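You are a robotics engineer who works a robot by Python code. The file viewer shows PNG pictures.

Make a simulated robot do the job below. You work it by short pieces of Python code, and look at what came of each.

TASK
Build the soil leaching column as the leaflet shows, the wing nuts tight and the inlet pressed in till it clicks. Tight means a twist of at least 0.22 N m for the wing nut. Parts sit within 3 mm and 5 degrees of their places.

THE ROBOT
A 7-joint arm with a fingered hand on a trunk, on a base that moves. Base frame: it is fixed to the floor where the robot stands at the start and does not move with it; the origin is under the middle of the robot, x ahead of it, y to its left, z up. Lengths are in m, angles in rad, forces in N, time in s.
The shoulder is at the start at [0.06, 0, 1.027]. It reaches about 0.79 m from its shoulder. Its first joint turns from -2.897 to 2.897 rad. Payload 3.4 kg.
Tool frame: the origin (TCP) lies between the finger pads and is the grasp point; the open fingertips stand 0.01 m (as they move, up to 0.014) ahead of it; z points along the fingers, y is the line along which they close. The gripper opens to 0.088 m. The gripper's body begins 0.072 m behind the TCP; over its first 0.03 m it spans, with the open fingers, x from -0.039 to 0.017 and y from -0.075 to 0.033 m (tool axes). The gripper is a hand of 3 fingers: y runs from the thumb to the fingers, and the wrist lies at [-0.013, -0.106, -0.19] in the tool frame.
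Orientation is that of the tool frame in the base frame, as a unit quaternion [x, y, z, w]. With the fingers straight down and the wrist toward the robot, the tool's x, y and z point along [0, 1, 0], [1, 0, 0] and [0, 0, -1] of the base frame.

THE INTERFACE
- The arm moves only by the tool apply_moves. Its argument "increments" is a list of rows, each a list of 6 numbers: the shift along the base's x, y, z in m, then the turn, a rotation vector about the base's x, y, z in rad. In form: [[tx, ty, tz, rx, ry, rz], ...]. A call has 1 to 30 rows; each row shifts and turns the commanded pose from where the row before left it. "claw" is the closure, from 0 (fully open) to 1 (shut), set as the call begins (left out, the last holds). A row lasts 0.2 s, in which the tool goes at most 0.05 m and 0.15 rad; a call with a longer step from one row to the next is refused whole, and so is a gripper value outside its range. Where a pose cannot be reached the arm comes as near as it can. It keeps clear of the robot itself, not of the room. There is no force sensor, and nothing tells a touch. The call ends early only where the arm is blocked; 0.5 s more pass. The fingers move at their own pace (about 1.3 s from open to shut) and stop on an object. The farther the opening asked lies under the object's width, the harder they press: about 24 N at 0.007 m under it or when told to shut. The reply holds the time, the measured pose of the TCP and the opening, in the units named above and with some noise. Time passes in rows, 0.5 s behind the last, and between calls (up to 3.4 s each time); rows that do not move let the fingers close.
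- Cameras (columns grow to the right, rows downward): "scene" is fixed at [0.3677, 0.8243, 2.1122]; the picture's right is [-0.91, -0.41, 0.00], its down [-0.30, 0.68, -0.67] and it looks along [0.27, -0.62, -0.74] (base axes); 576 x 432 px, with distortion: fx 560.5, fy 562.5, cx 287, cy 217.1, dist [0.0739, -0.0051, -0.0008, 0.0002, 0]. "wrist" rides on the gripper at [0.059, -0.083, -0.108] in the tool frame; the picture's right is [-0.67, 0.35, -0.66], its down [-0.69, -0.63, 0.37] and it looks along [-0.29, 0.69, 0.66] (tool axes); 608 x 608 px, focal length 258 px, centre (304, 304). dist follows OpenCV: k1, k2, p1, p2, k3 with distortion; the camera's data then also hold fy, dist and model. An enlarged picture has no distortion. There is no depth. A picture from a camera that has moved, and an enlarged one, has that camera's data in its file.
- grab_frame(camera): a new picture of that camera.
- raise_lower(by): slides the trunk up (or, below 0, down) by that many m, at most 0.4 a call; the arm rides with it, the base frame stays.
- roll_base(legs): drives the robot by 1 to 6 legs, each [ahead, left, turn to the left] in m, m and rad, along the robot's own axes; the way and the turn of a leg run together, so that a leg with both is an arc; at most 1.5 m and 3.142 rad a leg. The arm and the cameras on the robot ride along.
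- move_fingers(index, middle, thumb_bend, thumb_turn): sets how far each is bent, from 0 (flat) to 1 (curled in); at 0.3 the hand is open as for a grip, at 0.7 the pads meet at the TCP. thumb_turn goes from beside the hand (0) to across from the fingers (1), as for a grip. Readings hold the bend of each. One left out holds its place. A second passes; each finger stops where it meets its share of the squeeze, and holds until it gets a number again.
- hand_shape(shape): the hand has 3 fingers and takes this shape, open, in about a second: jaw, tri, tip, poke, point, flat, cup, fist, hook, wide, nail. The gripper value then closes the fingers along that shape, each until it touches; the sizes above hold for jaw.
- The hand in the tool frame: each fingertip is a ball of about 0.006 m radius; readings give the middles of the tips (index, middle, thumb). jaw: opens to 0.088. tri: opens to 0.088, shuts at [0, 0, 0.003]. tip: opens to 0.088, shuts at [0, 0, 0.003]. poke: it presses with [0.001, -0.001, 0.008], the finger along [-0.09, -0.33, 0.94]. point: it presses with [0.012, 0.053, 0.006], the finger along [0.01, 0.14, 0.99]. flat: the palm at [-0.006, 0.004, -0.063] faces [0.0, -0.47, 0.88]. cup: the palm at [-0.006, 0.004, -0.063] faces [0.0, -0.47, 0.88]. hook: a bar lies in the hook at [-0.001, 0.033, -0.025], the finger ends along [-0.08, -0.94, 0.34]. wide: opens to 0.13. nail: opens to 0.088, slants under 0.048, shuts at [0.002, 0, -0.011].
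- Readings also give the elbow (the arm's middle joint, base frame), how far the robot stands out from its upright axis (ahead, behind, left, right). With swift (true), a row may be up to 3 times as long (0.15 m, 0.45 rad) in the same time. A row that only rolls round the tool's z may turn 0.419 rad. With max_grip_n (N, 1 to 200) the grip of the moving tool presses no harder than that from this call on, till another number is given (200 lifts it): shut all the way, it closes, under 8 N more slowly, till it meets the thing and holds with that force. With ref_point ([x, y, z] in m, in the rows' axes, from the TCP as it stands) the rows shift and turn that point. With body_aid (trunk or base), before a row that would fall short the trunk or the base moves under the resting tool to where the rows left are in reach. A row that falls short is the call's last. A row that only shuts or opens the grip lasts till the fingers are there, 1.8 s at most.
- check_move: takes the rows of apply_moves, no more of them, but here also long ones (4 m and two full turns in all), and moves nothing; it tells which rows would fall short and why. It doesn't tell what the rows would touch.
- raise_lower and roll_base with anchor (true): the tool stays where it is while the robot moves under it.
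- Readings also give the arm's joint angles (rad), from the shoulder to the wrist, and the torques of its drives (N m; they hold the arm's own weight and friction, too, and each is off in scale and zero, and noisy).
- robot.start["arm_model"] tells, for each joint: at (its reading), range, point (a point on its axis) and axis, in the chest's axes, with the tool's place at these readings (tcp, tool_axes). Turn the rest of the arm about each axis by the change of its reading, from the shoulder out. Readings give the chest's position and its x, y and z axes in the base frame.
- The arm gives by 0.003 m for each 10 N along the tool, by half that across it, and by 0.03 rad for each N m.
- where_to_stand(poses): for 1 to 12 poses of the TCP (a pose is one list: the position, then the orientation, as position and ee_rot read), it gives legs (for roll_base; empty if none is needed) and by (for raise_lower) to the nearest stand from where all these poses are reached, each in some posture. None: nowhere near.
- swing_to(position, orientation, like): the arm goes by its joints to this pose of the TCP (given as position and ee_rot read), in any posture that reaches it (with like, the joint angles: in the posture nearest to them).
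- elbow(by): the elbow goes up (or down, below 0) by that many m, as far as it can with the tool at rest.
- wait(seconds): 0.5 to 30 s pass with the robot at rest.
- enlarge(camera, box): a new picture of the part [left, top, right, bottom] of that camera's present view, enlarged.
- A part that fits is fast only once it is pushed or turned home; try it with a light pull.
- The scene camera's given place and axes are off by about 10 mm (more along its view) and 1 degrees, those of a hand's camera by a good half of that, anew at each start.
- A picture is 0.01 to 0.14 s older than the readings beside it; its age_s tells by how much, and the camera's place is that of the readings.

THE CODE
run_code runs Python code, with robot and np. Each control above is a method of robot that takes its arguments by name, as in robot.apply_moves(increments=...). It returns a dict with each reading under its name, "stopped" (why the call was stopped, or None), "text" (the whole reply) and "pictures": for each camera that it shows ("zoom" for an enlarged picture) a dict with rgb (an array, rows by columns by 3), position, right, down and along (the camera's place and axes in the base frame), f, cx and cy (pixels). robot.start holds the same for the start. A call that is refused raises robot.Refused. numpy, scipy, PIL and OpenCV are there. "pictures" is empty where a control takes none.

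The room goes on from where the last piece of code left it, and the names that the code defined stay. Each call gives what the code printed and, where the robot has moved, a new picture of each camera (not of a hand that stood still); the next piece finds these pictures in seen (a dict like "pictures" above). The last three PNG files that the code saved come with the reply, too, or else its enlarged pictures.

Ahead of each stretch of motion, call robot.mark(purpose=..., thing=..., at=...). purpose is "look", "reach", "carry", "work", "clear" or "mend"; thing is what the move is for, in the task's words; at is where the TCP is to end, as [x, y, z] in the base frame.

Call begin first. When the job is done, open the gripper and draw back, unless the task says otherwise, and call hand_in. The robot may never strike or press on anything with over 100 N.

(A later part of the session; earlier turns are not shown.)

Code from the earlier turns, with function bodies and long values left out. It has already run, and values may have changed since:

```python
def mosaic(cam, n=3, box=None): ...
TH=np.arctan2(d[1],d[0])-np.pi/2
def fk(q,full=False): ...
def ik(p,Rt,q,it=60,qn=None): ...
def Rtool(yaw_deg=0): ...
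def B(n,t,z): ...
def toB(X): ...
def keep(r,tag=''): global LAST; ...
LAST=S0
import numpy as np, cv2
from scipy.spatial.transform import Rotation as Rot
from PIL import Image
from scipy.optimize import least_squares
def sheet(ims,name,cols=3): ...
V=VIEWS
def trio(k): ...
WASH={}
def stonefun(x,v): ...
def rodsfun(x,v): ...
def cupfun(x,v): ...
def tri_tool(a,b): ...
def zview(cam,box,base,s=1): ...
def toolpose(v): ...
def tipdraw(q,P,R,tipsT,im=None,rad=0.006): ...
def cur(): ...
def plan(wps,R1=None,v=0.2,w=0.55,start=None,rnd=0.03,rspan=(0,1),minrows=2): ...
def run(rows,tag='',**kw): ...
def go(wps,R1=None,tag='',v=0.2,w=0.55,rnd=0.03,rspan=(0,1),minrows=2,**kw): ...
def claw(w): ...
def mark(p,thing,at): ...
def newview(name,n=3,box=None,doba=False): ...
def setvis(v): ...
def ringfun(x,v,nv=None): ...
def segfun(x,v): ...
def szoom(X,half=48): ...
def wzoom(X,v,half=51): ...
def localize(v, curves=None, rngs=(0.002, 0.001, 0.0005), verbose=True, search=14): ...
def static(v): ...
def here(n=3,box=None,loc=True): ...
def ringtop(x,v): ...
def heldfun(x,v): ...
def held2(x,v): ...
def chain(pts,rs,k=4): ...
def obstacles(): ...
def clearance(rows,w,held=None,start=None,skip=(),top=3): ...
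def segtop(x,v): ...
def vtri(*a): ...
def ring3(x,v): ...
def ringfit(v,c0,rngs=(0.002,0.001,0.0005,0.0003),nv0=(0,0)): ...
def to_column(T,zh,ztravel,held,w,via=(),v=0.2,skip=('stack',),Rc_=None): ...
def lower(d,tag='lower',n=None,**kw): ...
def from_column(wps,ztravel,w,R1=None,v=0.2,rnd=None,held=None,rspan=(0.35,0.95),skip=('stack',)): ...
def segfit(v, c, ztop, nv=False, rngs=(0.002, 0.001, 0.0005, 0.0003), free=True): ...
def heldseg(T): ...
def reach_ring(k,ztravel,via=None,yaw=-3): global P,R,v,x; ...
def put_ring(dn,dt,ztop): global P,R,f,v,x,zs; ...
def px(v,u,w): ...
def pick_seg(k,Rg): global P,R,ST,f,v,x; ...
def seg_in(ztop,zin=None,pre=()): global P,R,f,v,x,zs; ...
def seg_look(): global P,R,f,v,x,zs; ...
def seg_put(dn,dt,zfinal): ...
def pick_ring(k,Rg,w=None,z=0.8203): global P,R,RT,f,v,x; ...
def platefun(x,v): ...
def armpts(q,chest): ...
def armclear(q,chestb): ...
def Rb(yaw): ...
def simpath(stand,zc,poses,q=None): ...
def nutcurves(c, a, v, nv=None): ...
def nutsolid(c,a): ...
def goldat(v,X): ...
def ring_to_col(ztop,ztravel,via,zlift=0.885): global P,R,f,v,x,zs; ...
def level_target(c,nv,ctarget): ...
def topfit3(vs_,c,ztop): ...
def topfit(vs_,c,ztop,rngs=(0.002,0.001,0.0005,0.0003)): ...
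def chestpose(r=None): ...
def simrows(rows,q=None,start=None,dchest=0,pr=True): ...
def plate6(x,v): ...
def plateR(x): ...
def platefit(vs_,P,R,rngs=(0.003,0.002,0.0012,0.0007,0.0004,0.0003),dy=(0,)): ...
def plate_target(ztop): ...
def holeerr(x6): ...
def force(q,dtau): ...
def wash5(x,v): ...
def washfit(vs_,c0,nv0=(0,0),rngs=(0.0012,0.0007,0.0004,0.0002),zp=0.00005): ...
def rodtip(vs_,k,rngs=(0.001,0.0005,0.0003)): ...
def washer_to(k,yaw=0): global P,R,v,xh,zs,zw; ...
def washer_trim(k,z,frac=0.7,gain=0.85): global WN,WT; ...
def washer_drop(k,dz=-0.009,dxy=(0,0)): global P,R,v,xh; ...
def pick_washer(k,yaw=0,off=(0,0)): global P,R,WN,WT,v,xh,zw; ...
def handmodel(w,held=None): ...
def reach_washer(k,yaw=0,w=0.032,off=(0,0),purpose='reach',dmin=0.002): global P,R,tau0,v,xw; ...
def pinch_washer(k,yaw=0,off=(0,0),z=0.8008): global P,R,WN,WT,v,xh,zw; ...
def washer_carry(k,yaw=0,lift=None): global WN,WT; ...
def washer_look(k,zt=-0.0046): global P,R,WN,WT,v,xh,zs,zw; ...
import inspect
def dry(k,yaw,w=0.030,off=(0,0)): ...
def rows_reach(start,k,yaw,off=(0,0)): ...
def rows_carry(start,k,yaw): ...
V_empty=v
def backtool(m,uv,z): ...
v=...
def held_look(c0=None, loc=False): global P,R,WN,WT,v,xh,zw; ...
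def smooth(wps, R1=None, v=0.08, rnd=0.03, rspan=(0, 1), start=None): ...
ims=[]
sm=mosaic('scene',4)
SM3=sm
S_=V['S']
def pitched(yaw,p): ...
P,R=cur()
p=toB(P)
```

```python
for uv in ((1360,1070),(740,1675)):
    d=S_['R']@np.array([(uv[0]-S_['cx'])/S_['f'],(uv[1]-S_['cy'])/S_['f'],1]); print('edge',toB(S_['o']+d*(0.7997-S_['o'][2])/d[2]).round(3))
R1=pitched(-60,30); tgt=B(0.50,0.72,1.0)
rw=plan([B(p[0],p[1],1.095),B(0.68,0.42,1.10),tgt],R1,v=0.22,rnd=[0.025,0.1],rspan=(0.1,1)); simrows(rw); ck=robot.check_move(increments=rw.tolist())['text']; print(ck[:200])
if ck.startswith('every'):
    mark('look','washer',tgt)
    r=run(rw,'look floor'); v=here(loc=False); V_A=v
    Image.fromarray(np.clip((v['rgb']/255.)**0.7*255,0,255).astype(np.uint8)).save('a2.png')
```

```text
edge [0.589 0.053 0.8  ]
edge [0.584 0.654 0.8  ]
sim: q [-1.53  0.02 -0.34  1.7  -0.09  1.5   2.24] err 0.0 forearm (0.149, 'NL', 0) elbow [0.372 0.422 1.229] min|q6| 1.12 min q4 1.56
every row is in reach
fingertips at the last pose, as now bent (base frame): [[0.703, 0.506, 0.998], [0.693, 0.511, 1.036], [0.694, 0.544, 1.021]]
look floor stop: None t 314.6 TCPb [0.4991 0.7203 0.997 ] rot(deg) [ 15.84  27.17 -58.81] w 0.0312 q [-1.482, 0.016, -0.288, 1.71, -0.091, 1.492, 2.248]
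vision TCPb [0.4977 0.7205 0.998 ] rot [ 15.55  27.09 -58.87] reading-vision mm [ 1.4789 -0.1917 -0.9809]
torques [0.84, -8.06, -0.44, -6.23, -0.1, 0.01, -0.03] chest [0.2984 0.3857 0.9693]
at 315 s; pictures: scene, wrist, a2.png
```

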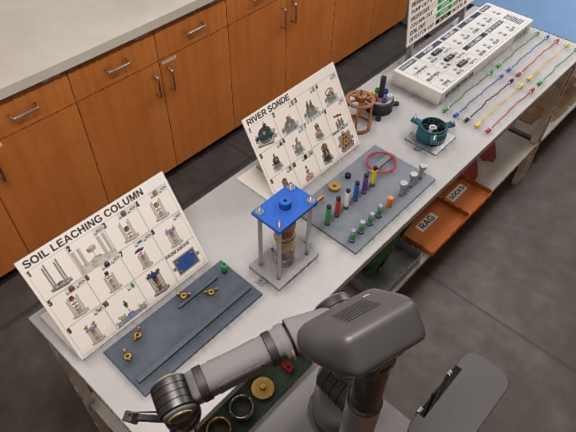

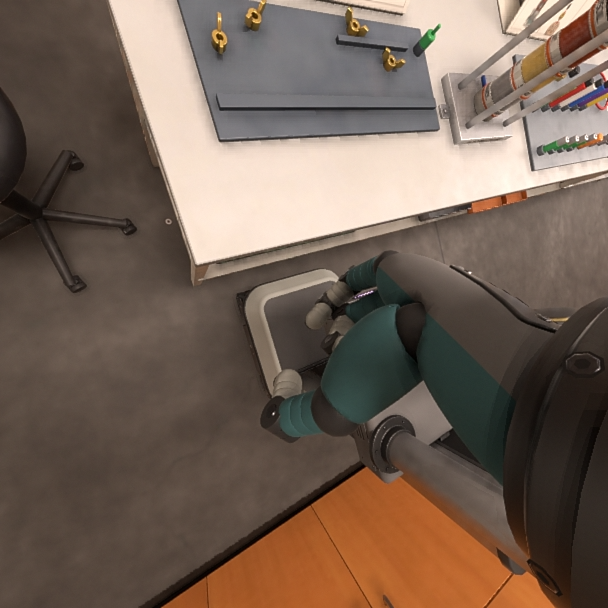

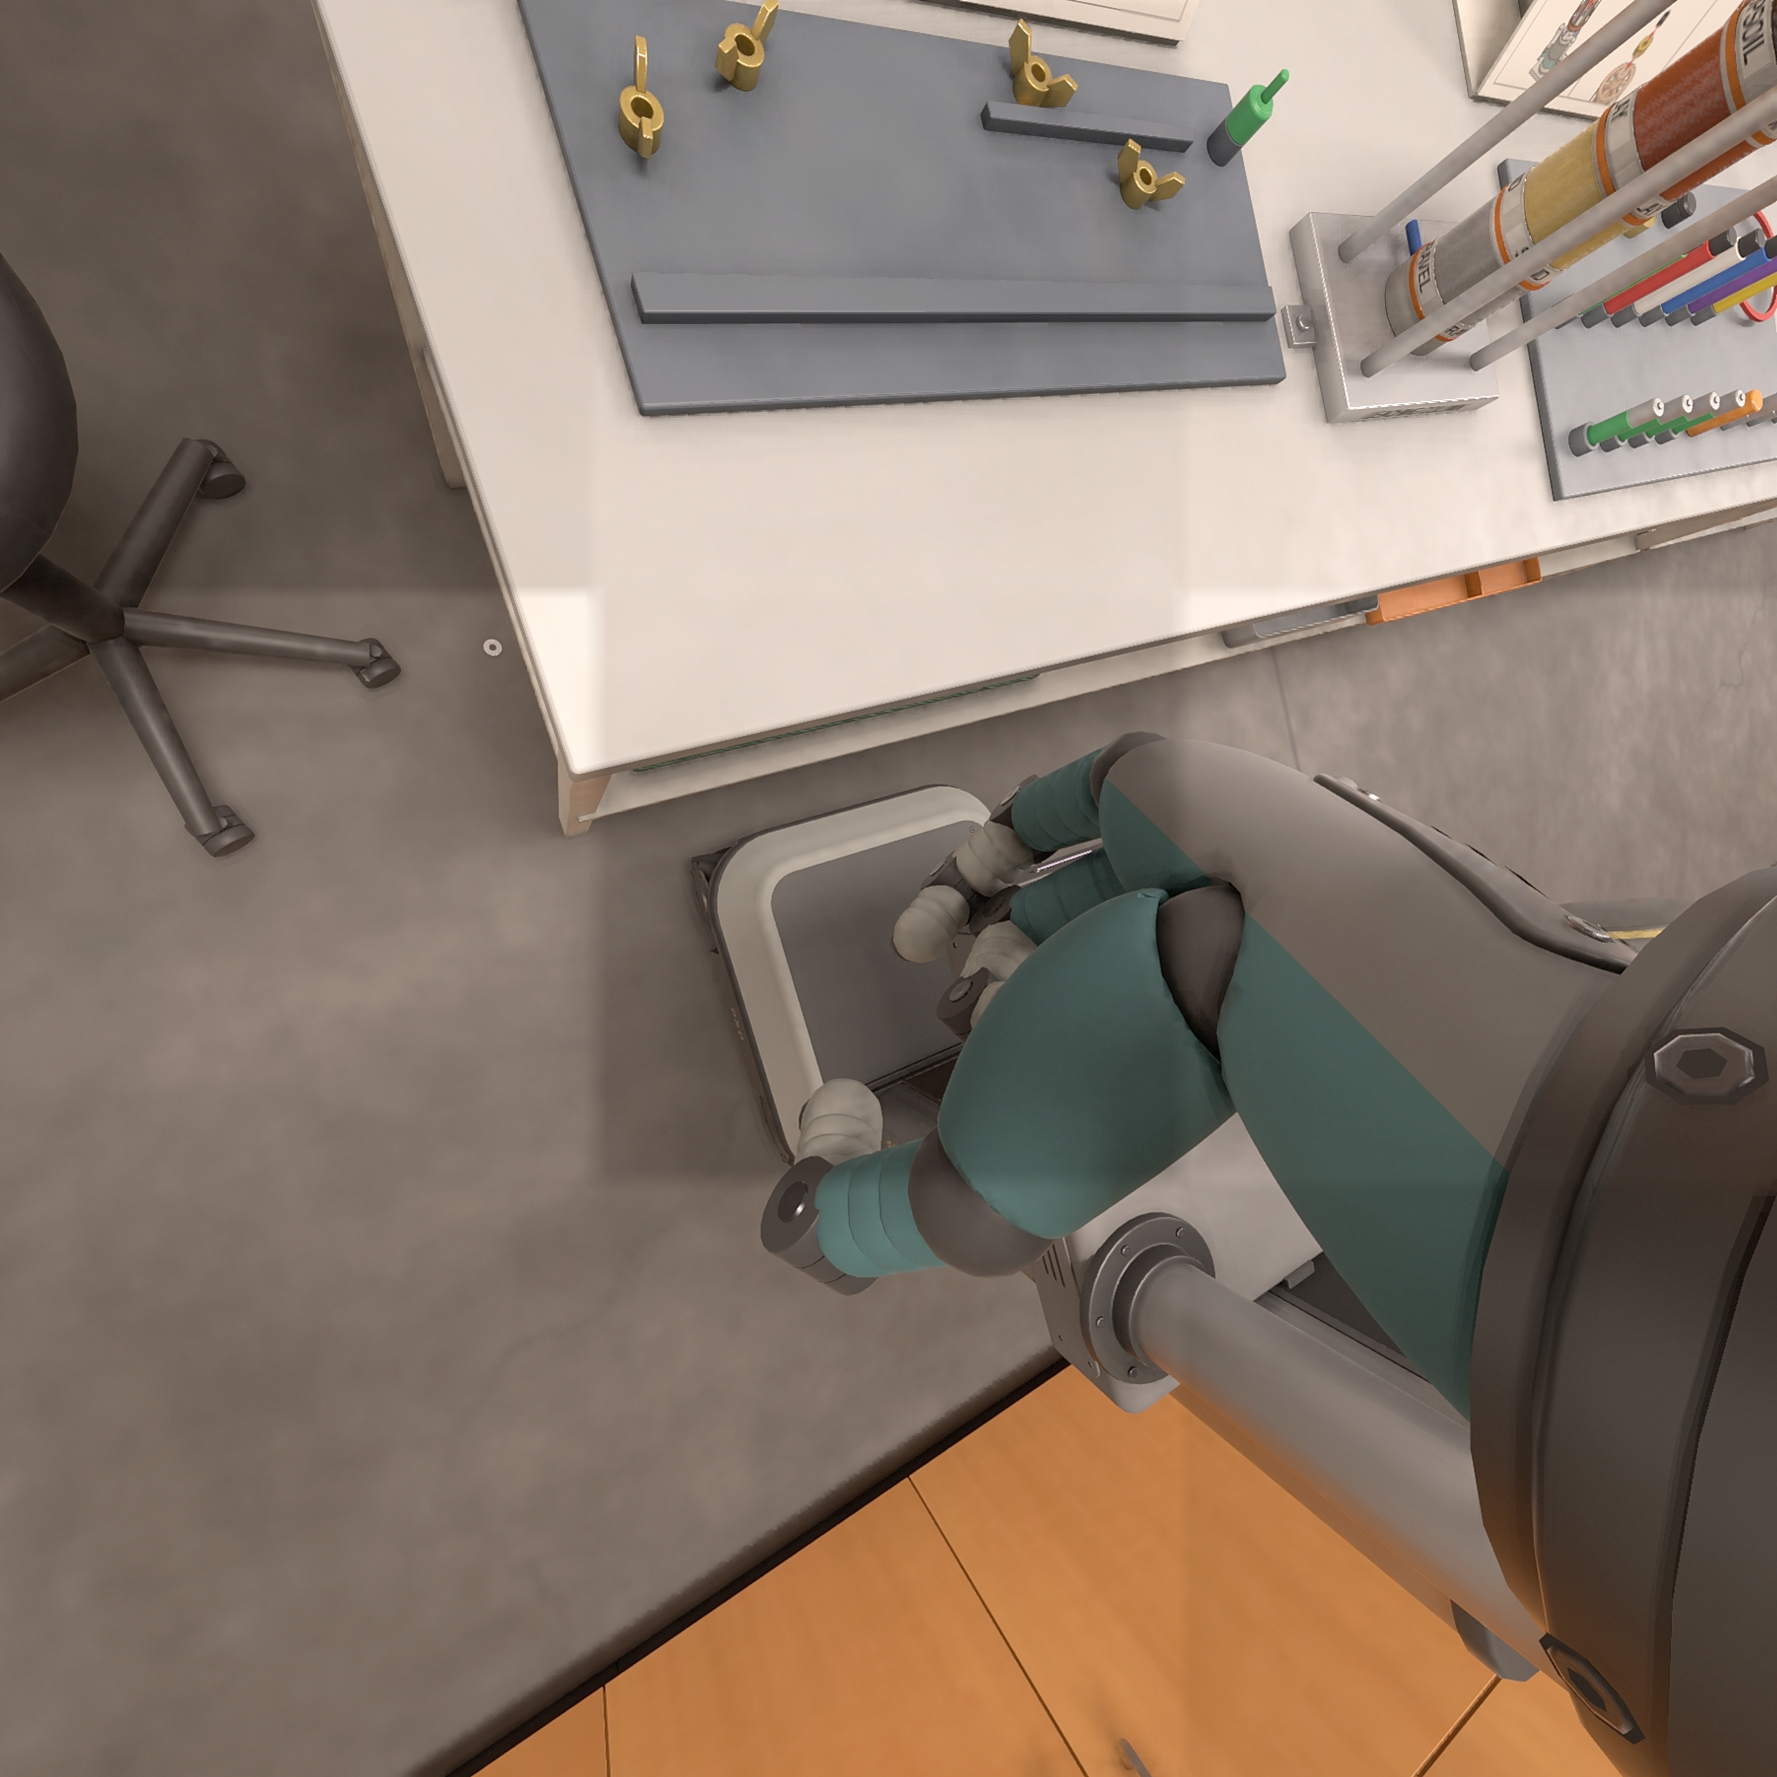

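```python
localize(v,search=30); setvis(v)
def at(v,uv,z=0):
    d=v['R']@np.array([(uv[0]-v['cx'])/v['f'],(uv[1]-v['cy'])/v['f'],1]); return toB(v['o']+d*(z-v['o'][2])/d[2]).round(3)
for nm,uv,z in [('washer',(492,647),0.002),('leg near foot',(567,835),0),('leg near foot2',(588,830),0),('leg far foot',(449,488),0),('top corner',(573,775),0.7997),('top left edge',(318,0),0.7997),('caster1',(378,672),0.025),('caster2',(228,838),0.025),('caster3',(222,480),0.025),('hub',(108,618),0.1),('seat edge .45',(77,420),0.45),('seat edge .55',(77,420),0.55),('seat edge .65',(77,420),0.65),
   ('cab1',(445,1776),0),('cab2',(1065,1358),0),('base FL',(692,858),0.1),('base FL top',(720,870),0.2),('shelf',(580,820),0.2)]:
    print(nm,at(v,uv,z))
zw=zview('wrist',[0,80,220,300],v); z2=zview('wrist',[118,171,220,273],v)
sheet([np.clip((a['rgb']/255.)**0.7*255,0,255).astype(np.uint8) for a in (zw,z2)],'a1')
print(LAST['text'])
```

```text
loc: lms 2 edge pts 120 med 0.29 dev mm [ 1.3539 -0.061  -0.367 ] mrad [ 0.0667 -1.433  -1.0722]
vision TCPb [0.499  0.721  0.9975] rot [ 15.61  27.14 -58.8 ] reading-vision mm [ 0.12   -0.711  -0.5495]
washer [0.878 0.744 0.002]
leg near foot [0.614 0.73  0.   ]
leg near foot2 [0.613 0.702 0.   ]
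leg far foot [1.087 0.732 0.   ]
top corner [0.586 0.744 0.8  ]
top left edge [0.877 0.743 0.8  ]
caster1 [0.864 0.879 0.025]
caster2 [0.707 1.081 0.025]
caster3 [1.105 0.963 0.025]
hub [0.939 1.086 0.1  ]
seat edge .45 [0.935 0.953 0.45 ]
seat edge .55 [0.877 0.925 0.55 ]
seat edge .65 [0.82  0.897 0.65 ]
cab1 [-0.517  1.236  0.   ]
cab2 [-0.523  0.21   0.   ]
base FL [0.536 0.594 0.1  ]
base FL top [0.513 0.582 0.2  ]
shelf [0.614 0.718 0.2  ]
time_s: 314.6
position: [0.6972, 0.5309, 0.997]
ee_rot: [0.961, 0.099, -0.026, -0.258]
width: 0.0312
shape: nail
bend: [0.64, 0.93, 0.46, 1.0]
fingertips: [[0.0015, 0.0224, -0.0097], [-0.0075, -0.0025, -0.0398], [0.0008, -0.0236, -0.0116]]
joint angles: [-1.482, 0.016, -0.288, 1.71, -0.091, 1.492, 2.248]
joint torques: [0.84, -8.06, -0.44, -6.23, -0.1, 0.01, -0.03]
elbow: [0.4843, 0.2842, 1.2307]
joints allow a turn about the tool's z of: [1.396, -4.189]
trunk travel left (down, up): [-0.443, 0.147]
robot x, y, heading: [0.4022, 0.2755, -0.32]
stands out: [0.273, 0.261, 0.403, 0.279]
chest position: [0.4029, 0.2747, 0.9693]
chest axes: [[0.9484, -0.317, 0.0007], [0.317, 0.9484, -0.001], [-0.0004, 0.0012, 1.0]]
at 315 s; pictures: a1.png
```

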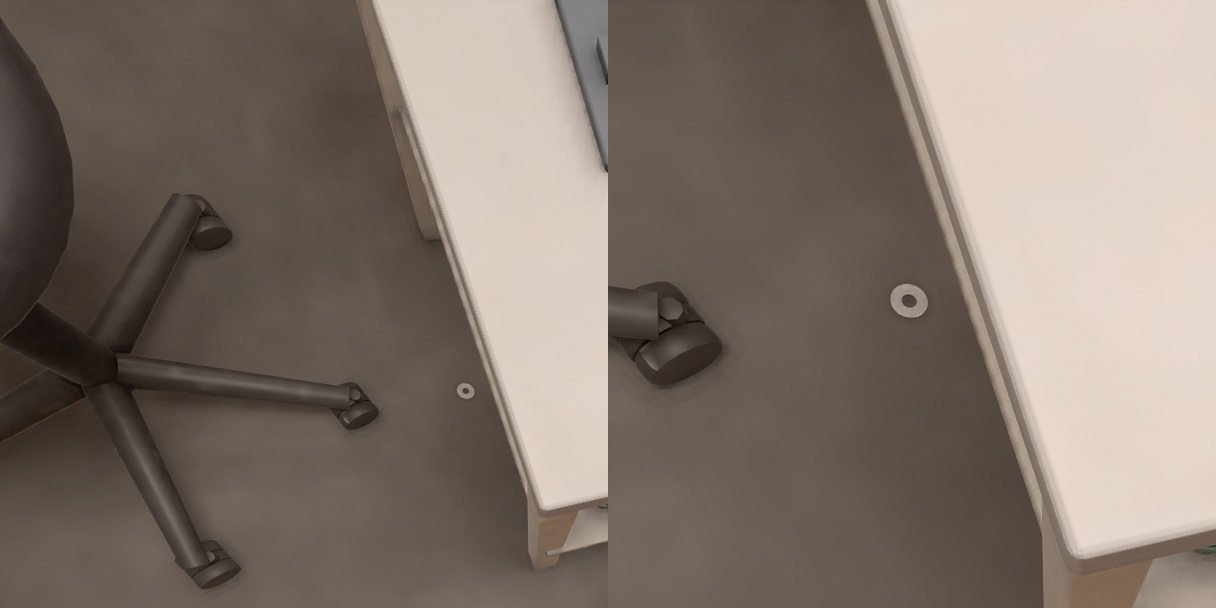

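```python
for z in (0.1,0.15,0.2,0.25,0.3): print(z,at(S_,(357,985+588),z),at(S_,(450,1085+588),z),at(v,(580,820),z),at(v,(1230,655),z))
Image.fromarray(np.clip((SM3['rgb'][1150:,50:750]/255.)**0.6*255,0,255).astype(np.uint8)).save('a1.png')
# stool seat from the earlier high view
m=V_empty
for uv in ((30,27),(200,100),(330,185),(385,262)): print('seat',[at(m,uv,z) for z in (0.45,0.55,0.65)])
for uv in ((0,258),(55,340),(77,420),(55,530),(0,592)): print('seatA',[at(v,uv,z) for z in (0.45,0.55,0.65)])
WF=B(0.878,0.744,0.002)
def pose7(P,R): return [round(float(x),4) for x in np.r_[P,Rot.from_matrix(R).as_quat()]]
for y in (-20,-35):
    print(robot.where_to_stand(poses=[pose7(WF+[0,0,-0.006],Rtool(y)),pose7(WF+[0,0,0.05],Rtool(y))])['text'][:400])
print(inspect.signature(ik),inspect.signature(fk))
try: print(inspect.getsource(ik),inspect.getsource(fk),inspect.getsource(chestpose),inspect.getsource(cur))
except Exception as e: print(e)
```

```text
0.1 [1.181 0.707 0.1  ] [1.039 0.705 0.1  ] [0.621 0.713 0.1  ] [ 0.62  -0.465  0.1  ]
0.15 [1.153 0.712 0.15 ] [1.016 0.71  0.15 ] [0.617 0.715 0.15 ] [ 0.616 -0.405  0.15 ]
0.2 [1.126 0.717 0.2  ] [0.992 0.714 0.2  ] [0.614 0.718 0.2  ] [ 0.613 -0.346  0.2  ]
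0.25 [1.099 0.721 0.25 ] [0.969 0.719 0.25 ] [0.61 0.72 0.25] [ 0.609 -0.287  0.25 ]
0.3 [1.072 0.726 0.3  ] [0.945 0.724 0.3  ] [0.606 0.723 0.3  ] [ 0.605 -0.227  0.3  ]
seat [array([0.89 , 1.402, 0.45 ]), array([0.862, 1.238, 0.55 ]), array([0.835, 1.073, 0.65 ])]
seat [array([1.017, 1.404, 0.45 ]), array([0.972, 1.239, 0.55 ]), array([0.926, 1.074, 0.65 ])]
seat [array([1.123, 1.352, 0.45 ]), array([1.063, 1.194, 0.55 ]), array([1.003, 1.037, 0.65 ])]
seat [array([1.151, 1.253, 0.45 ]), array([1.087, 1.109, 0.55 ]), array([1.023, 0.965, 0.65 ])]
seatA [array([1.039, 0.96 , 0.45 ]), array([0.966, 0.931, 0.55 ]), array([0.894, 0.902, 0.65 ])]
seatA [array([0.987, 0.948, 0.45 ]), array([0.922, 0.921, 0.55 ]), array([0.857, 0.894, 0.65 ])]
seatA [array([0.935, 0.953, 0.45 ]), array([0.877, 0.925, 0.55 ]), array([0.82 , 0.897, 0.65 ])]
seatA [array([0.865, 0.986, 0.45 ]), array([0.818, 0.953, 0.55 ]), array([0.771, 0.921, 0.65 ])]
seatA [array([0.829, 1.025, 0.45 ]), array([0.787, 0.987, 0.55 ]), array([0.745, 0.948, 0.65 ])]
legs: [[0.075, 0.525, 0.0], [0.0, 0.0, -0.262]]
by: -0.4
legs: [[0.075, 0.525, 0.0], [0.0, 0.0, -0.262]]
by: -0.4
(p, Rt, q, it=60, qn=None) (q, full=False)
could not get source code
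at 315 s; pictures: scene, wrist, a1.png
```

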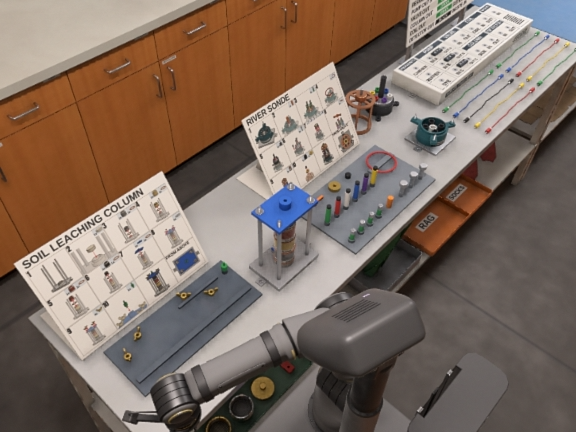

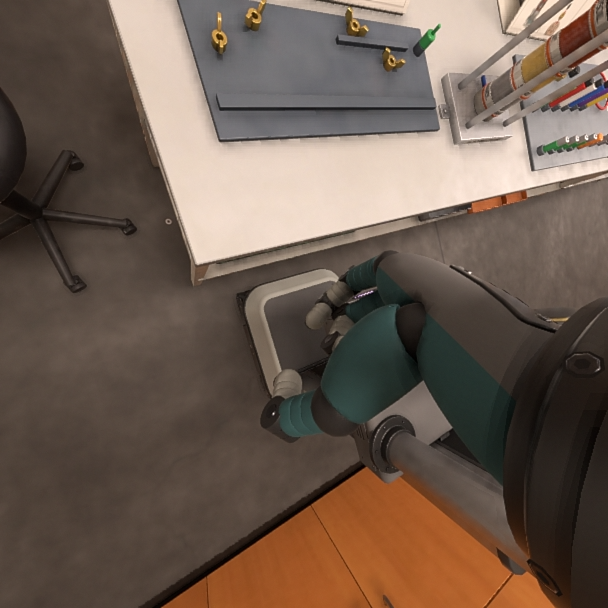

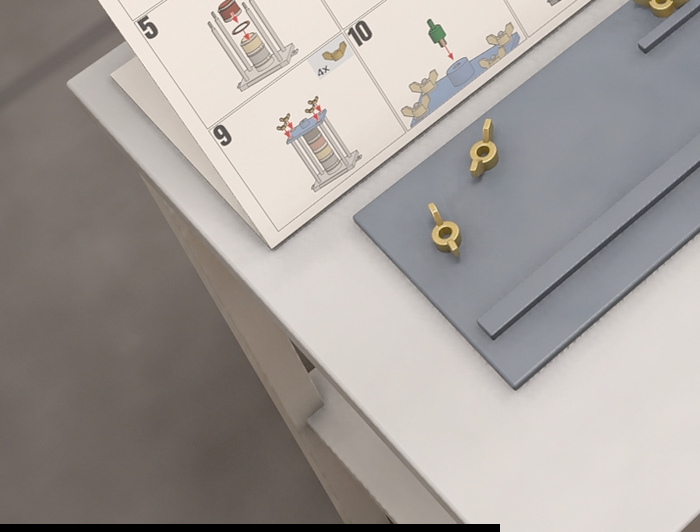

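```python
def sdbox(X,lo,hi):
    d=np.maximum(np.array(lo)-X,X-np.array(hi)); return np.linalg.norm(np.maximum(d,0),axis=1)+np.minimum(d.max(1),0)
def sdcap(X,a,b,r):
    a=np.array(a);b=np.array(b); s=np.clip((X-a)@(b-a)/((b-a)@(b-a)),0,1); return np.linalg.norm(X-a-s[:,None]*(b-a),axis=1)-r
ROOM=dict(hub=(0.94,1.09),c=[(0.864,0.879),(0.707,1.081),(1.105,0.963)],seat=(0.18,0.45,0.65),shelf=(0.24,0.28))
def roomd(X):
    D={'top':sdbox(X,(0.585,-2,0.765),(1.13,0.744,0.80)),'apron':sdbox(X,(0.61,-2,0.68),(1.12,0.732,0.8)),'leg':sdbox(X,(0.612,0.69,0),(0.655,0.732,0.8)),'shelf':sdbox(X,(0.608,-2,ROOM['shelf'][0]),(1.12,0.724,ROOM['shelf'][1])),
       'mat':sdbox(X,(0.726,0.27,0.8),(0.895,0.67,0.83)),'col':sdbox(X,(0.70,0.07,0.8),(0.81,0.227,1.04))}
    h=ROOM['hub']
    for i,c in enumerate(ROOM['c']): D['cast%d'%i]=np.minimum(sdcap(X,(*c,0.03),(*c,0.055),0.034),sdcap(X,(*c,0.07),(*h,0.11),0.022))
    r,z0,z1=ROOM['seat']; dr=np.linalg.norm(X[:,:2]-h,axis=1)-r; dz=np.maximum(z0-X[:,2],X[:,2]-z1); D['seat']=np.where((dr>0)&(dz>0),np.hypot(dr,dz),np.maximum(dr,dz))
    a=np.clip((X[:,0]-0.913)*0.5+(X[:,2]-0.803)*0.866,0,0.3); D['leaf']=np.linalg.norm(X-np.c_[0.913+0.5*a,np.clip(X[:,1],0.3,0.72),0.803+0.866*a],axis=1)
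    return D
def chest_at(n,t,z,hd=0): return B(n,t,z),Rot.from_euler('z',TH+np.radians(hd)).as_matrix()
def armspheres(q,cp,cR,w=0.03):
    c,Rf,pts,axs=fk(np.array(q),True); pts=pts@cR.T+cp; axs=axs@cR.T; S,N=handmodel(w); S=S.copy(); S[:,:3]=S[:,:3]@(cR@Rf).T+cR@c+cp; N=list(N)
    L=[(chain([pts[1],pts[3]],[0.06,0.056],8),'upper'),(chain([pts[3]-0.03*axs[3],pts[3]+0.03*axs[3]],[0.058,0.058],3),'elbow'),(chain([pts[3],pts[4],pts[5]],[0.055,0.05,0.042],8),'fore')]
    for l,nm in L: S=np.r_[S,np.array(l)]; N+=[nm]*len(l)
    S[:,:3]=toB(S[:,:3]); return S,N
def roomclear(Q,chests,top=5):
    best={}
    for i,(q,(cp,cR)) in enumerate(zip(Q,chests)):
        S,N=armspheres(q,cp,cR)
        for k,d in roomd(S[:,:3]).items():
            d=d-S[:,3]; j=d.argmin()
            if k not in best or d[j]<best[k][0]: best[k]=(d[j],N[j],i)
    b=sorted(best.items(),key=lambda a:a[1][0])[:top]; print('  room:',[(k,round(float(x[0])*1000),x[1],x[2]) for k,x in b]); return b[0][1][0]
def simq(rows,q,start,ch):
    P,R=start; Q=[]; em=0
    for row in rows:
        P=P+row[:3]; R=Rot.from_rotvec(row[3:]).as_matrix()@R; q,e=ik(ch[1].T@(P-ch[0]),ch[1].T@R,q,it=15); Q.append(q); em=max(em,e)
    return np.array(Q),(P,R),em
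print(TH)
for tb in (0.84,0.89):
  ch=chest_at(0.315,tb,0.53)
  for y in (-20,-30,-40):
    for q3 in (-0.6,0,0.6):
        R1=Rtool(y); q,e=ik(ch[1].T@(WF+[0,0,-0.007]-ch[0]),ch[1].T@R1,np.array([0.25-0.3*q3,1.7,q3,0.8,-q3,0.2,0.]),it=200)
        print(tb,y,q.round(2),round(e*1000,1),'elbow',toB(ch[1]@fk(q,True)[2][3]+ch[0]).round(3),end=''); roomclear([q],[ch],4)
```

```text
-0.3139813417275543
0.84 -20 [ 0.18  1.72  0.01  1.02  0.42 -0.26 -0.29] 0.0 elbow [0.624 0.794 0.457]  room: [('leg', -26, 'elbow', 0), ('shelf', 4, 'fore', 0), ('cast0', 34, 'cam', 0), ('apron', 165, 'upper', 0)]
0.84 -20 [ 0.04  1.73 -0.2   1.02  0.2  -0.22  0.19] 0.0 elbow [0.626 0.822 0.455]  room: [('leg', 3, 'elbow', 0), ('shelf', 11, 'fore', 0), ('cast0', 34, 'cam', 0), ('seat', 155, 'elbow', 0)]
0.84 -20 [-0.03  1.75 -0.31  1.02  0.04 -0.22  0.49] 0.0 elbow [0.626 0.838 0.451]  room: [('shelf', 15, 'fore', 0), ('leg', 19, 'elbow', 0), ('cast0', 34, 'cam', 0), ('seat', 150, 'fore', 0)]
0.84 -30 [-0.05  1.75 -0.27  1.    0.79 -0.19 -0.13] 0.0 elbow [0.626 0.842 0.451]  room: [('cast0', 21, 'cam', 0), ('leg', 23, 'elbow', 0), ('shelf', 30, 'fore', 0), ('seat', 143, 'fore', 0)]
0.84 -30 [-0.17  1.8  -0.45  1.    0.44 -0.12  0.45] 0.0 elbow [0.621 0.866 0.442]  room: [('cast0', 21, 'cam', 0), ('shelf', 34, 'fore', 0), ('leg', 50, 'elbow', 0), ('seat', 135, 'fore', 0)]
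0.84 -30 [-0.19  1.81 -0.49  1.    0.3  -0.11  0.64] 0.0 elbow [0.62  0.871 0.439]  room: [('cast0', 21, 'cam', 0), ('shelf', 34, 'fore', 0), ('leg', 56, 'elbow', 0), ('seat', 134, 'fore', 0)]
0.84 -40 [-0.39  1.95 -0.8   0.95  1.18  0.09  0.29] 0.0 elbow [0.601 0.905 0.413]  room: [('cast0', 11, 'cam', 0), ('shelf', 49, 'wrist', 0), ('leg', 92, 'fore', 0), ('seat', 136, 'fore', 0)]
0.84 -40 [-0.34  1.9  -0.71  0.95  0.63  0.05  0.73] 0.0 elbow [0.607 0.898 0.42 ]  room: [('cast0', 11, 'cam', 0), ('shelf', 49, 'wrist', 0), ('leg', 88, 'elbow', 0), ('seat', 132, 'fore', 0)]
0.84 -40 [-0.33  1.9  -0.7   0.95  0.51  0.05  0.84] 0.0 elbow [0.607 0.897 0.421]  room: [('cast0', 11, 'cam', 0), ('shelf', 49, 'wrist', 0), ('leg', 87, 'elbow', 0), ('seat', 132, 'fore', 0)]
0.89 -20 [ 0.35  1.76  0.09  0.93  0.29 -0.2  -0.35] 0.0 elbow [0.611 0.807 0.449]  room: [('leg', -10, 'elbow', 0), ('shelf', 5, 'fore', 0), ('cast0', 34, 'cam', 0), ('seat', 170, 'elbow', 0)]
0.89 -20 [ 0.25  1.76 -0.07  0.93  0.06 -0.19  0.07] 0.0 elbow [0.617 0.825 0.449]  room: [('leg', 6, 'elbow', 0), ('shelf', 10, 'fore', 0), ('cast0', 34, 'cam', 0), ('seat', 156, 'elbow', 0)]
0.89 -20 [ 0.17  1.77 -0.2   0.93 -0.14 -0.19  0.43] 0.0 elbow [0.62  0.841 0.447]  room: [('shelf', 14, 'fore', 0), ('leg', 22, 'elbow', 0), ('cast0', 34, 'cam', 0), ('seat', 148, 'elbow', 0)]
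0.89 -30 [ 0.13  1.77 -0.19  0.93  0.62 -0.17 -0.16] 0.0 elbow [0.621 0.85  0.446]  room: [('cast0', 21, 'cam', 0), ('shelf', 30, 'fore', 0), ('leg', 31, 'elbow', 0), ('seat', 142, 'elbow', 0)]
0.89 -30 [ 0.03  1.8  -0.35  0.93  0.3  -0.13  0.35] 0.0 elbow [0.622 0.87  0.441]  room: [('cast0', 21, 'cam', 0), ('shelf', 33, 'fore', 0), ('leg', 51, 'elbow', 0), ('seat', 135, 'fore', 0)]
0.89 -30 [ 0.    1.81 -0.4   0.93  0.16 -0.12  0.57] 0.0 elbow [0.621 0.876 0.439]  room: [('cast0', 21, 'cam', 0), ('shelf', 34, 'fore', 0), ('leg', 58, 'elbow', 0), ('seat', 133, 'fore', 0)]
0.89 -40 [-0.16  1.89 -0.64  0.89  1.    0.01  0.18] 0.0 elbow [0.614 0.907 0.422]  room: [('cast0', 11, 'cam', 0), ('shelf', 49, 'wrist', 0), ('leg', 94, 'elbow', 0), ('seat', 124, 'fore', 0)]
0.89 -40 [-0.15  1.89 -0.62  0.89  0.52  0.01  0.63] 0.0 elbow [0.615 0.905 0.423]  room: [('cast0', 11, 'cam', 0), ('shelf', 49, 'wrist', 0), ('leg', 92, 'elbow', 0), ('seat', 123, 'fore', 0)]
0.89 -40 [-0.15  1.89 -0.62  0.89  0.41  0.01  0.74] 0.0 elbow [0.615 0.905 0.423]  room: [('cast0', 11, 'cam', 0), ('shelf', 49, 'wrist', 0), ('leg', 92, 'elbow', 0), ('seat', 123, 'fore', 0)]
at 315 s; pictures: none, as the robot has not moved
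```

```python
q0=np.array(LAST['joint angles']); cp0,cR0=chestpose(); P,R=cur()
Pc,Rc=cR0.T@(P-cp0),cR0.T@R
for tb,yw in ((0.87,-28),(0.90,-28),(0.90,-24)):
    print('== stand',tb,yw)
    chH=chest_at(0.315,tb,0.969); chL=chest_at(0.315,tb,0.529); st=(chH[1]@Pc+chH[0],chH[1]@Rc); R1=Rtool(yw)
    rw=plan([B(0.68,0.93,0.95),B(0.75,0.85,0.76)],R1,v=0.22,rnd=0.1,start=st); Q,st,e=simq(rw,q0,st,chH); print(Q[-1].round(2),e,toB(chH[1]@fk(Q[-1],True)[2][3]+chH[0]).round(3)); roomclear(Q,[chH]*len(Q))
    roomclear([Q[-1]]*10,[chest_at(0.315,tb,z) for z in np.linspace(0.969,0.529,10)])
    st=(st[0]-[0,0,0.44],st[1])
    rw=plan([B(0.81,0.80,0.14),B(0.878,0.744,0.03),B(0.878,0.744,-0.006)],R1,v=0.08,rnd=[0.06,0.01],start=st); Q,st,e=simq(rw,Q[-1],st,chL); print(Q[::3].round(2),Q[-1].round(2),e,toB(chL[1]@fk(Q[-1],True)[2][3]+chL[0]).round(3)); roomclear(Q,[chL]*len(Q))
```

```text
== stand 0.87 -28
[-1.14  0.58 -1.11  2.39 -1.01 -0.11  1.76] 3.8024833001467757e-16 [0.468 0.998 1.179]
  room: [('top', 74, 'middle', 14), ('apron', 85, 'palm', 14), ('leg', 123, 'palm', 14), ('mat', 141, 'palm', 14), ('leaf', 162, 'index', 14)]
  room: [('top', 67, 'palm', 1), ('apron', 79, 'palm', 1), ('seat', 80, 'cam', 5), ('leg', 103, 'flange', 2), ('shelf', 117, 'middle', 9)]
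[[-1.13  0.61 -1.1   2.39 -0.99 -0.13  1.77]
 [-1.05  0.85 -1.04  2.32 -0.87 -0.3   1.78]
 [-0.96  1.08 -0.97  2.21 -0.74 -0.41  1.77]
 [-0.87  1.26 -0.91  2.08 -0.64 -0.47  1.77]
 [-0.78  1.43 -0.86  1.92 -0.57 -0.48  1.77]
 [-0.67  1.56 -0.84  1.72 -0.54 -0.45  1.78]
 [-0.54  1.69 -0.82  1.49 -0.55 -0.4   1.8 ]
 [-0.36  1.8  -0.8   1.2  -0.62 -0.3   1.82]
 [-0.28  1.93 -0.78  0.98 -0.63 -0.22  1.84]] [-0.27  1.94 -0.78  0.97 -0.63 -0.21  1.84] 5.955269682620521e-16 [0.608 0.908 0.413]
  room: [('shelf', 13, 'wrist', 21), ('cast0', 23, 'cam', 25), ('leg', 66, 'wrist', 15), ('seat', 80, 'fore', 15), ('apron', 173, 'fore', 0)]
== stand 0.9 -28
[-0.99  0.54 -1.06  2.4  -0.81 -0.15  1.46] 5.401999955946521e-16 [0.481 1.007 1.185]
  room: [('top', 74, 'middle', 14), ('apron', 85, 'palm', 14), ('leg', 123, 'palm', 14), ('mat', 141, 'palm', 14), ('leaf', 162, 'index', 14)]
  room: [('top', 67, 'palm', 1), ('apron', 79, 'palm', 1), ('seat', 80, 'cam', 5), ('leg', 103, 'flange', 2), ('shelf', 117, 'middle', 9)]
[[-0.98  0.56 -1.05  2.39 -0.81 -0.16  1.46]
 [-0.88  0.77 -0.97  2.32 -0.73 -0.3   1.49]
 [-0.78  0.99 -0.89  2.21 -0.63 -0.41  1.51]
 [-0.69  1.18 -0.83  2.07 -0.55 -0.46  1.51]
 [-0.61  1.34 -0.79  1.9  -0.5  -0.47  1.52]
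 [-0.5   1.49 -0.76  1.7  -0.48 -0.45  1.53]
 [-0.37  1.62 -0.73  1.46 -0.5  -0.38  1.55]
 [-0.2   1.75 -0.69  1.15 -0.58 -0.28  1.58]
 [-0.12  1.89 -0.68  0.93 -0.59 -0.2   1.59]] [-0.11  1.9  -0.68  0.91 -0.59 -0.19  1.59] 5.760572909150905e-16 [0.614 0.905 0.42 ]
  room: [('shelf', 13, 'wrist', 21), ('cast0', 23, 'cam', 25), ('leg', 66, 'wrist', 15), ('seat', 68, 'fore', 15), ('apron', 173, 'fore', 0)]
== stand 0.9 -24
[-0.95  0.51 -1.04  2.4  -0.77 -0.19  1.32] 3.4675601563940383e-16 [0.483 0.997 1.188]
  room: [('top', 74, 'palm', 14), ('apron', 86, 'palm', 14), ('leg', 120, 'flange', 14), ('mat', 141, 'palm', 14), ('leaf', 163, 'index', 14)]
  room: [('top', 67, 'palm', 1), ('apron', 79, 'palm', 1), ('seat', 88, 'cam', 5), ('leg', 99, 'wrist', 4), ('shelf', 118, 'middle', 9)]
[[-0.93  0.53 -1.03  2.4  -0.76 -0.2   1.32]
 [-0.82  0.74 -0.94  2.32 -0.7  -0.34  1.35]
 [-0.72  0.96 -0.86  2.21 -0.61 -0.44  1.37]
 [-0.64  1.14 -0.8   2.07 -0.53 -0.5   1.38]
 [-0.55  1.31 -0.75  1.91 -0.48 -0.51  1.38]
 [-0.45  1.46 -0.72  1.7  -0.46 -0.49  1.4 ]
 [-0.32  1.59 -0.7   1.46 -0.49 -0.42  1.42]
 [-0.17  1.73 -0.66  1.15 -0.57 -0.32  1.45]
 [-0.09  1.88 -0.65  0.93 -0.57 -0.24  1.46]] [-0.08  1.89 -0.65  0.91 -0.57 -0.24  1.46] 5.411203857233559e-16 [0.615 0.898 0.422]
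  room: [('shelf', 6, 'wrist', 21), ('cast0', 28, 'cam', 25), ('leg', 59, 'wrist', 14), ('seat', 71, 'fore', 15), ('apron', 165, 'fore', 0)]
at 315 s; pictures: none, as the robot has not moved
```

```python
HOME=(np.array(LAST['robot x, y, heading']),np.array(LAST['chest position']))
mark('mend','washer',WF)
t0=LAST['time_s']; r=robot.roll_base(legs=[[0.01,0.49,0.0]]); keep(r,'roll'); print(r['text'][:200]); print('took',LAST['time_s']-t0,toB(np.r_[LAST['robot x, y, heading'][:2],0]),LAST['robot x, y, heading'][2]-TH)
v=here(loc=False); V_B=v
Image.fromarray(np.clip((v['rgb'][::2,::2]/255.)**0.7*255,0,255).astype(np.uint8)).save('a2.png')
```

```text
roll stop: None t 317.6 TCPb [0.5144 1.2112 0.9994] rot(deg) [ 15.95  27.11 -58.92] w 0.0312 q [-1.478, 0.012, -0.29, 1.71, -0.093, 1.494, 2.244]
time_s: 317.6
position: [0.8633, 0.9931, 0.9994]
ee_rot: [0.961, 0.098, -0.025, -0.258]
width: 0.0312
shape: nail
bend: [0.64, 0.93, 0.46, 1.0]
fingertips: [[0.0015, 0.0224, -0.0097], [-0.0075, -0.002
took 3.0 [0.3131 0.8802 0.    ] -0.012018658272445693
Traceback (most recent call last):
  File "code152", line 4, in <module>
    v=here(loc=False); V_B=v
  File "code13", line 64, in setpose
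    v['o0']=np.array(v['position'],float); v['R0']=Rc(v); v['o'],v['R']=corr(v,c)
                                                   ~~^^^
TypeError: 'numpy.ndarray' object is not callable
at 318 s; pictures: scene, wrist, 1509_zoom.png, 1510_zoom.png, 1511_zoom.png
```

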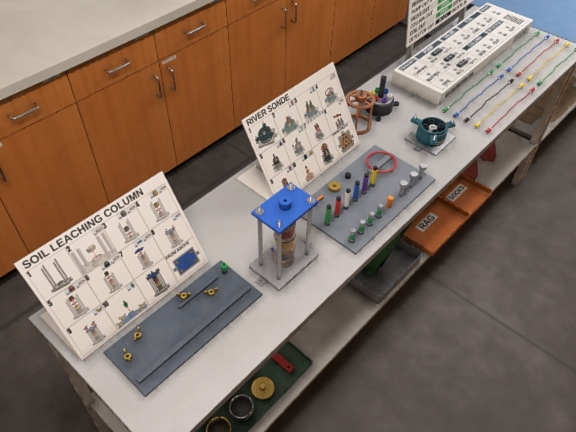

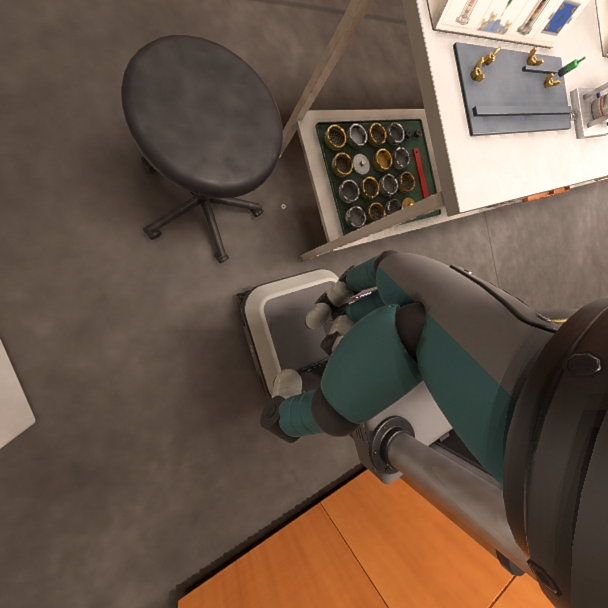

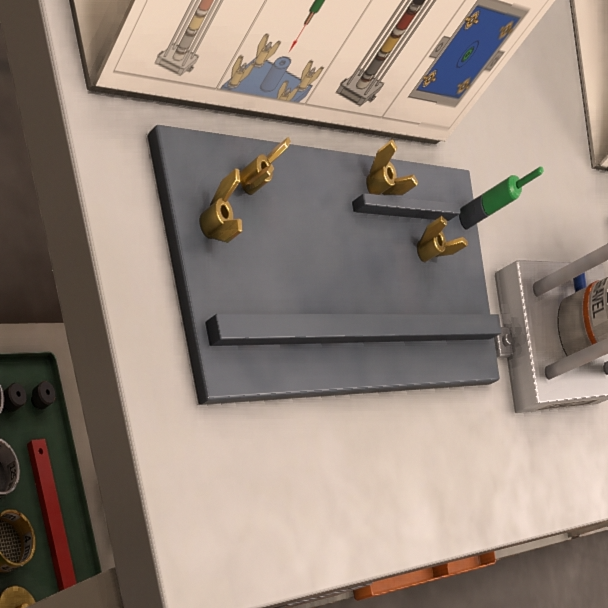

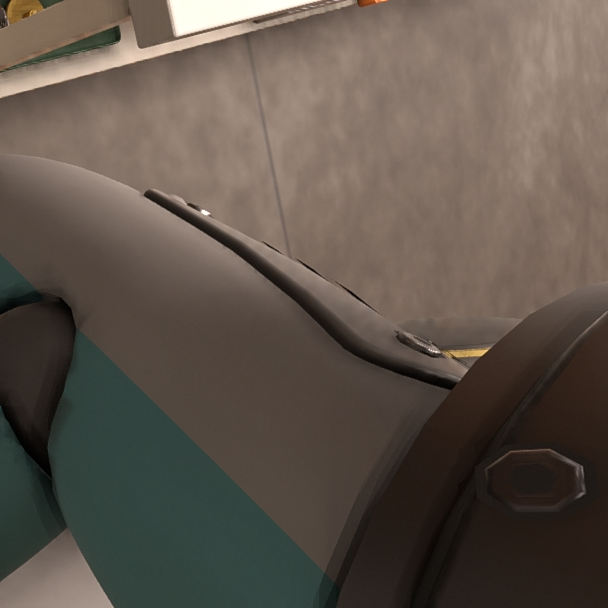

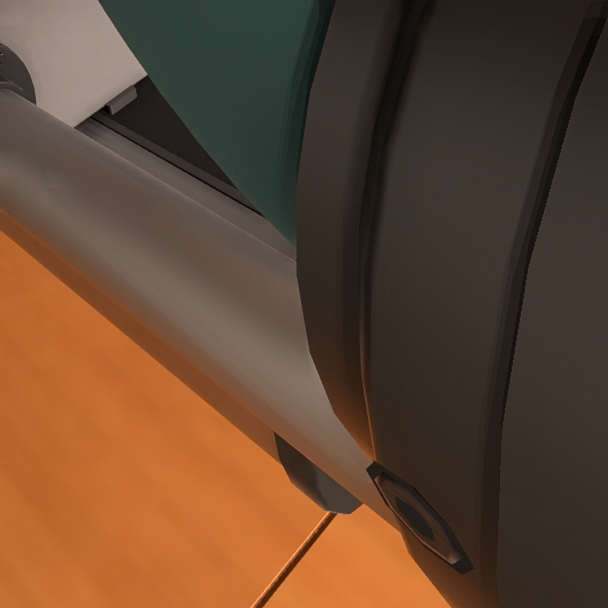

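```python
def Rc(v): return np.array([v['right'],v['down'],v['along']],float).T
print(np.abs(Rc(V_A)-V_A['R0']).max())
v=here(loc=False); V_B=v
Image.fromarray(np.clip((v['rgb'][:950,300:1500]/255.)**0.7*255,0,255).astype(np.uint8)).save('a2.png')
print(toB(v['o']),toB(V_A['o']))
```

```text
4.0240845553540794e-05
vision TCPb [0.5149 1.21   0.9982] rot [ 15.64  27.3  -58.84] reading-vision mm [-0.5183  1.1832  1.168 ]
torques [0.1, -6.77, -0.25, -6.36, -0.01, -0.08, 0.03] chest [0.3119 0.8783 0.9699]
[0.5575 1.2512 1.1354] [0.5413 0.7625 1.1347]
at 318 s; pictures: a2.png
```

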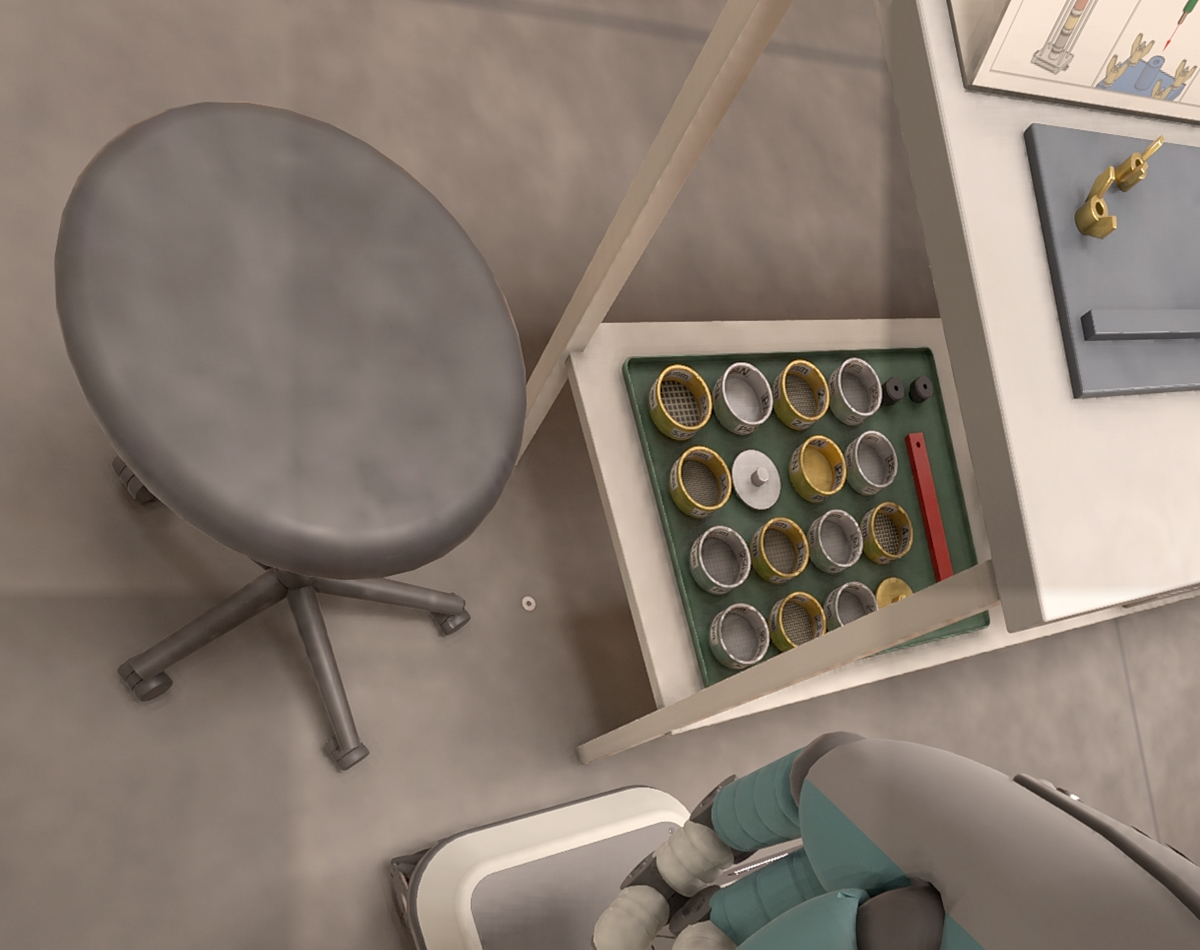

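```python
for nm,uv,z in [('washer',(829,603),0.002),('caster1',(752,622),0.025),('caster2',(649,757),0.025),('leg',(879,750),0),('leg',(884,764),0),('top corner',(1342,620),0.7997),('mat corner',(1378,393),0.8076)]: print(nm,at(v,uv,z))
for z in (0.15,0.2,0.25,0.3): print('shelf',at(v,(869,354),z),at(v,(959,706),z))
pts=[(356,270),(520,101),(700,172),(824,380),(800,495),(660,579),(500,538),(390,420)]
for z in (0.5,0.55,0.6,0.65):
    X=np.array([at(v,u,z)[:2] for u in pts]+[at(V_A,u,z)[:2] for u in ((0,258),(55,340),(77,420),(55,530))]); s=least_squares(lambda x:np.linalg.norm(X-x[:2],axis=1)-x[2],[0.94,1.09,0.18]); print(z,s.x.round(3),np.abs(s.fun).max().round(3))
```

```text
washer [0.875 0.743 0.002]
caster1 [0.86  0.883 0.025]
caster2 [0.702 1.086 0.025]
leg [0.633 0.728 0.   ]
leg [0.609 0.726 0.   ]
top corner [0.586 0.748 0.8  ]
mat corner [0.723 0.68  0.808]
shelf [1.16  0.645 0.15 ] [0.656 0.652 0.15 ]
shelf [1.129 0.676 0.2  ] [0.651 0.682 0.2  ]
shelf [1.099 0.707 0.25 ] [0.646 0.713 0.25 ]
shelf [1.068 0.737 0.3  ] [0.641 0.743 0.3  ]
0.5 [0.955 1.095 0.173] 0.016
0.55 [0.923 1.094 0.167] 0.011
0.6 [0.891 1.091 0.162] 0.034
0.65 [0.86  1.086 0.157] 0.061
at 318 s; pictures: none, as the robot has not moved
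```

```python
ROOM['seat']=(0.18,0.46,0.60); ROOM['shelf']=(0.235,0.27); WF=B(0.876,0.7435,0.002)
R1=Rtool(-29); rw=plan([B(0.68,0.93,0.95),B(0.75,0.85,0.76)],R1,v=0.22,rnd=0.1)
def pre(rw):
    ch=chestpose(); Q,st,e=simq(rw,np.array(LAST['joint angles']),cur(),ch); print('sim',Q[-1].round(2),round(e,4),'elbow',toB(ch[1]@fk(Q[-1],True)[2][3]+ch[0]).round(3),'rows',len(rw)); d=roomclear(Q,[ch]*len(Q))
    ck=robot.check_move(increments=np.array(rw)[:30].tolist())['text'].split('\n')[0]; print(ck); return d if ck.startswith('every') else -1
def now_clear():
    print('elbow',toB(LAST['elbow']).round(3),'chest',toB(LAST['chest position']).round(4)); return roomclear([np.array(LAST['joint angles'])],[chestpose()])
if pre(rw)>0.03:
    r=run(rw,'beside bench',claw=claw(0.030)); now_clear()
    ch=chestpose(); d=roomclear([np.array(LAST['joint angles'])]*10,[(ch[0]-[0,0,z],ch[1]) for z in np.linspace(0,0.44,10)])
    if d>0.04:
        t0=LAST['time_s']; r=robot.raise_lower(by=-0.4); keep(r,'trunk'); print('took',LAST['time_s']-t0,LAST['trunk travel left (down, up)']); now_clear()
```

```text
sim [-1.09  0.56 -1.07  2.38 -0.92 -0.1   1.66] 0.0 elbow [0.471 0.998 1.181] rows 15
  room: [('top', 74, 'middle', 14), ('apron', 85, 'palm', 14), ('leg', 123, 'palm', 14), ('mat', 141, 'palm', 14), ('leaf', 162, 'index', 14)]
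every row is in reach
beside bench stop: None t 321.1 TCPb [0.7498 0.8508 0.7613] rot(deg) [  0.03  -0.16 -29.09] w 0.0309 q [-1.117, 0.581, -1.098, 2.382, -1.028, -0.112, 1.785]
elbow [0.468 1.003 1.177] chest [0.3122 0.8782 0.9701]
  room: [('top', 73, 'middle', 0), ('apron', 85, 'middle', 0), ('leg', 123, 'palm', 0), ('mat', 141, 'palm', 0), ('leaf', 161, 'index', 0)]
  room: [('top', 66, 'palm', 1), ('seat', 78, 'cam', 6), ('apron', 78, 'palm', 1), ('leg', 103, 'flange', 2), ('shelf', 124, 'middle', 9)]
trunk stop: None t 326.6 TCPb [0.7503 0.852  0.3619] rot(deg) [ -0.14  -0.19 -29.09] w 0.0309 q [-1.115, 0.583, -1.091, 2.384, -0.981, -0.112, 1.744]
took 5.5 [-0.043, 0.547]
elbow [0.471 1.002 0.779] chest [0.3132 0.8793 0.5709]
  room: [('seat', 76, 'cam', 0), ('leg', 106, 'flange', 0), ('shelf', 150, 'index', 0), ('apron', 157, 'fore', 0), ('top', 181, 'fore', 0)]
at 327 s; pictures: scene, wrist
```

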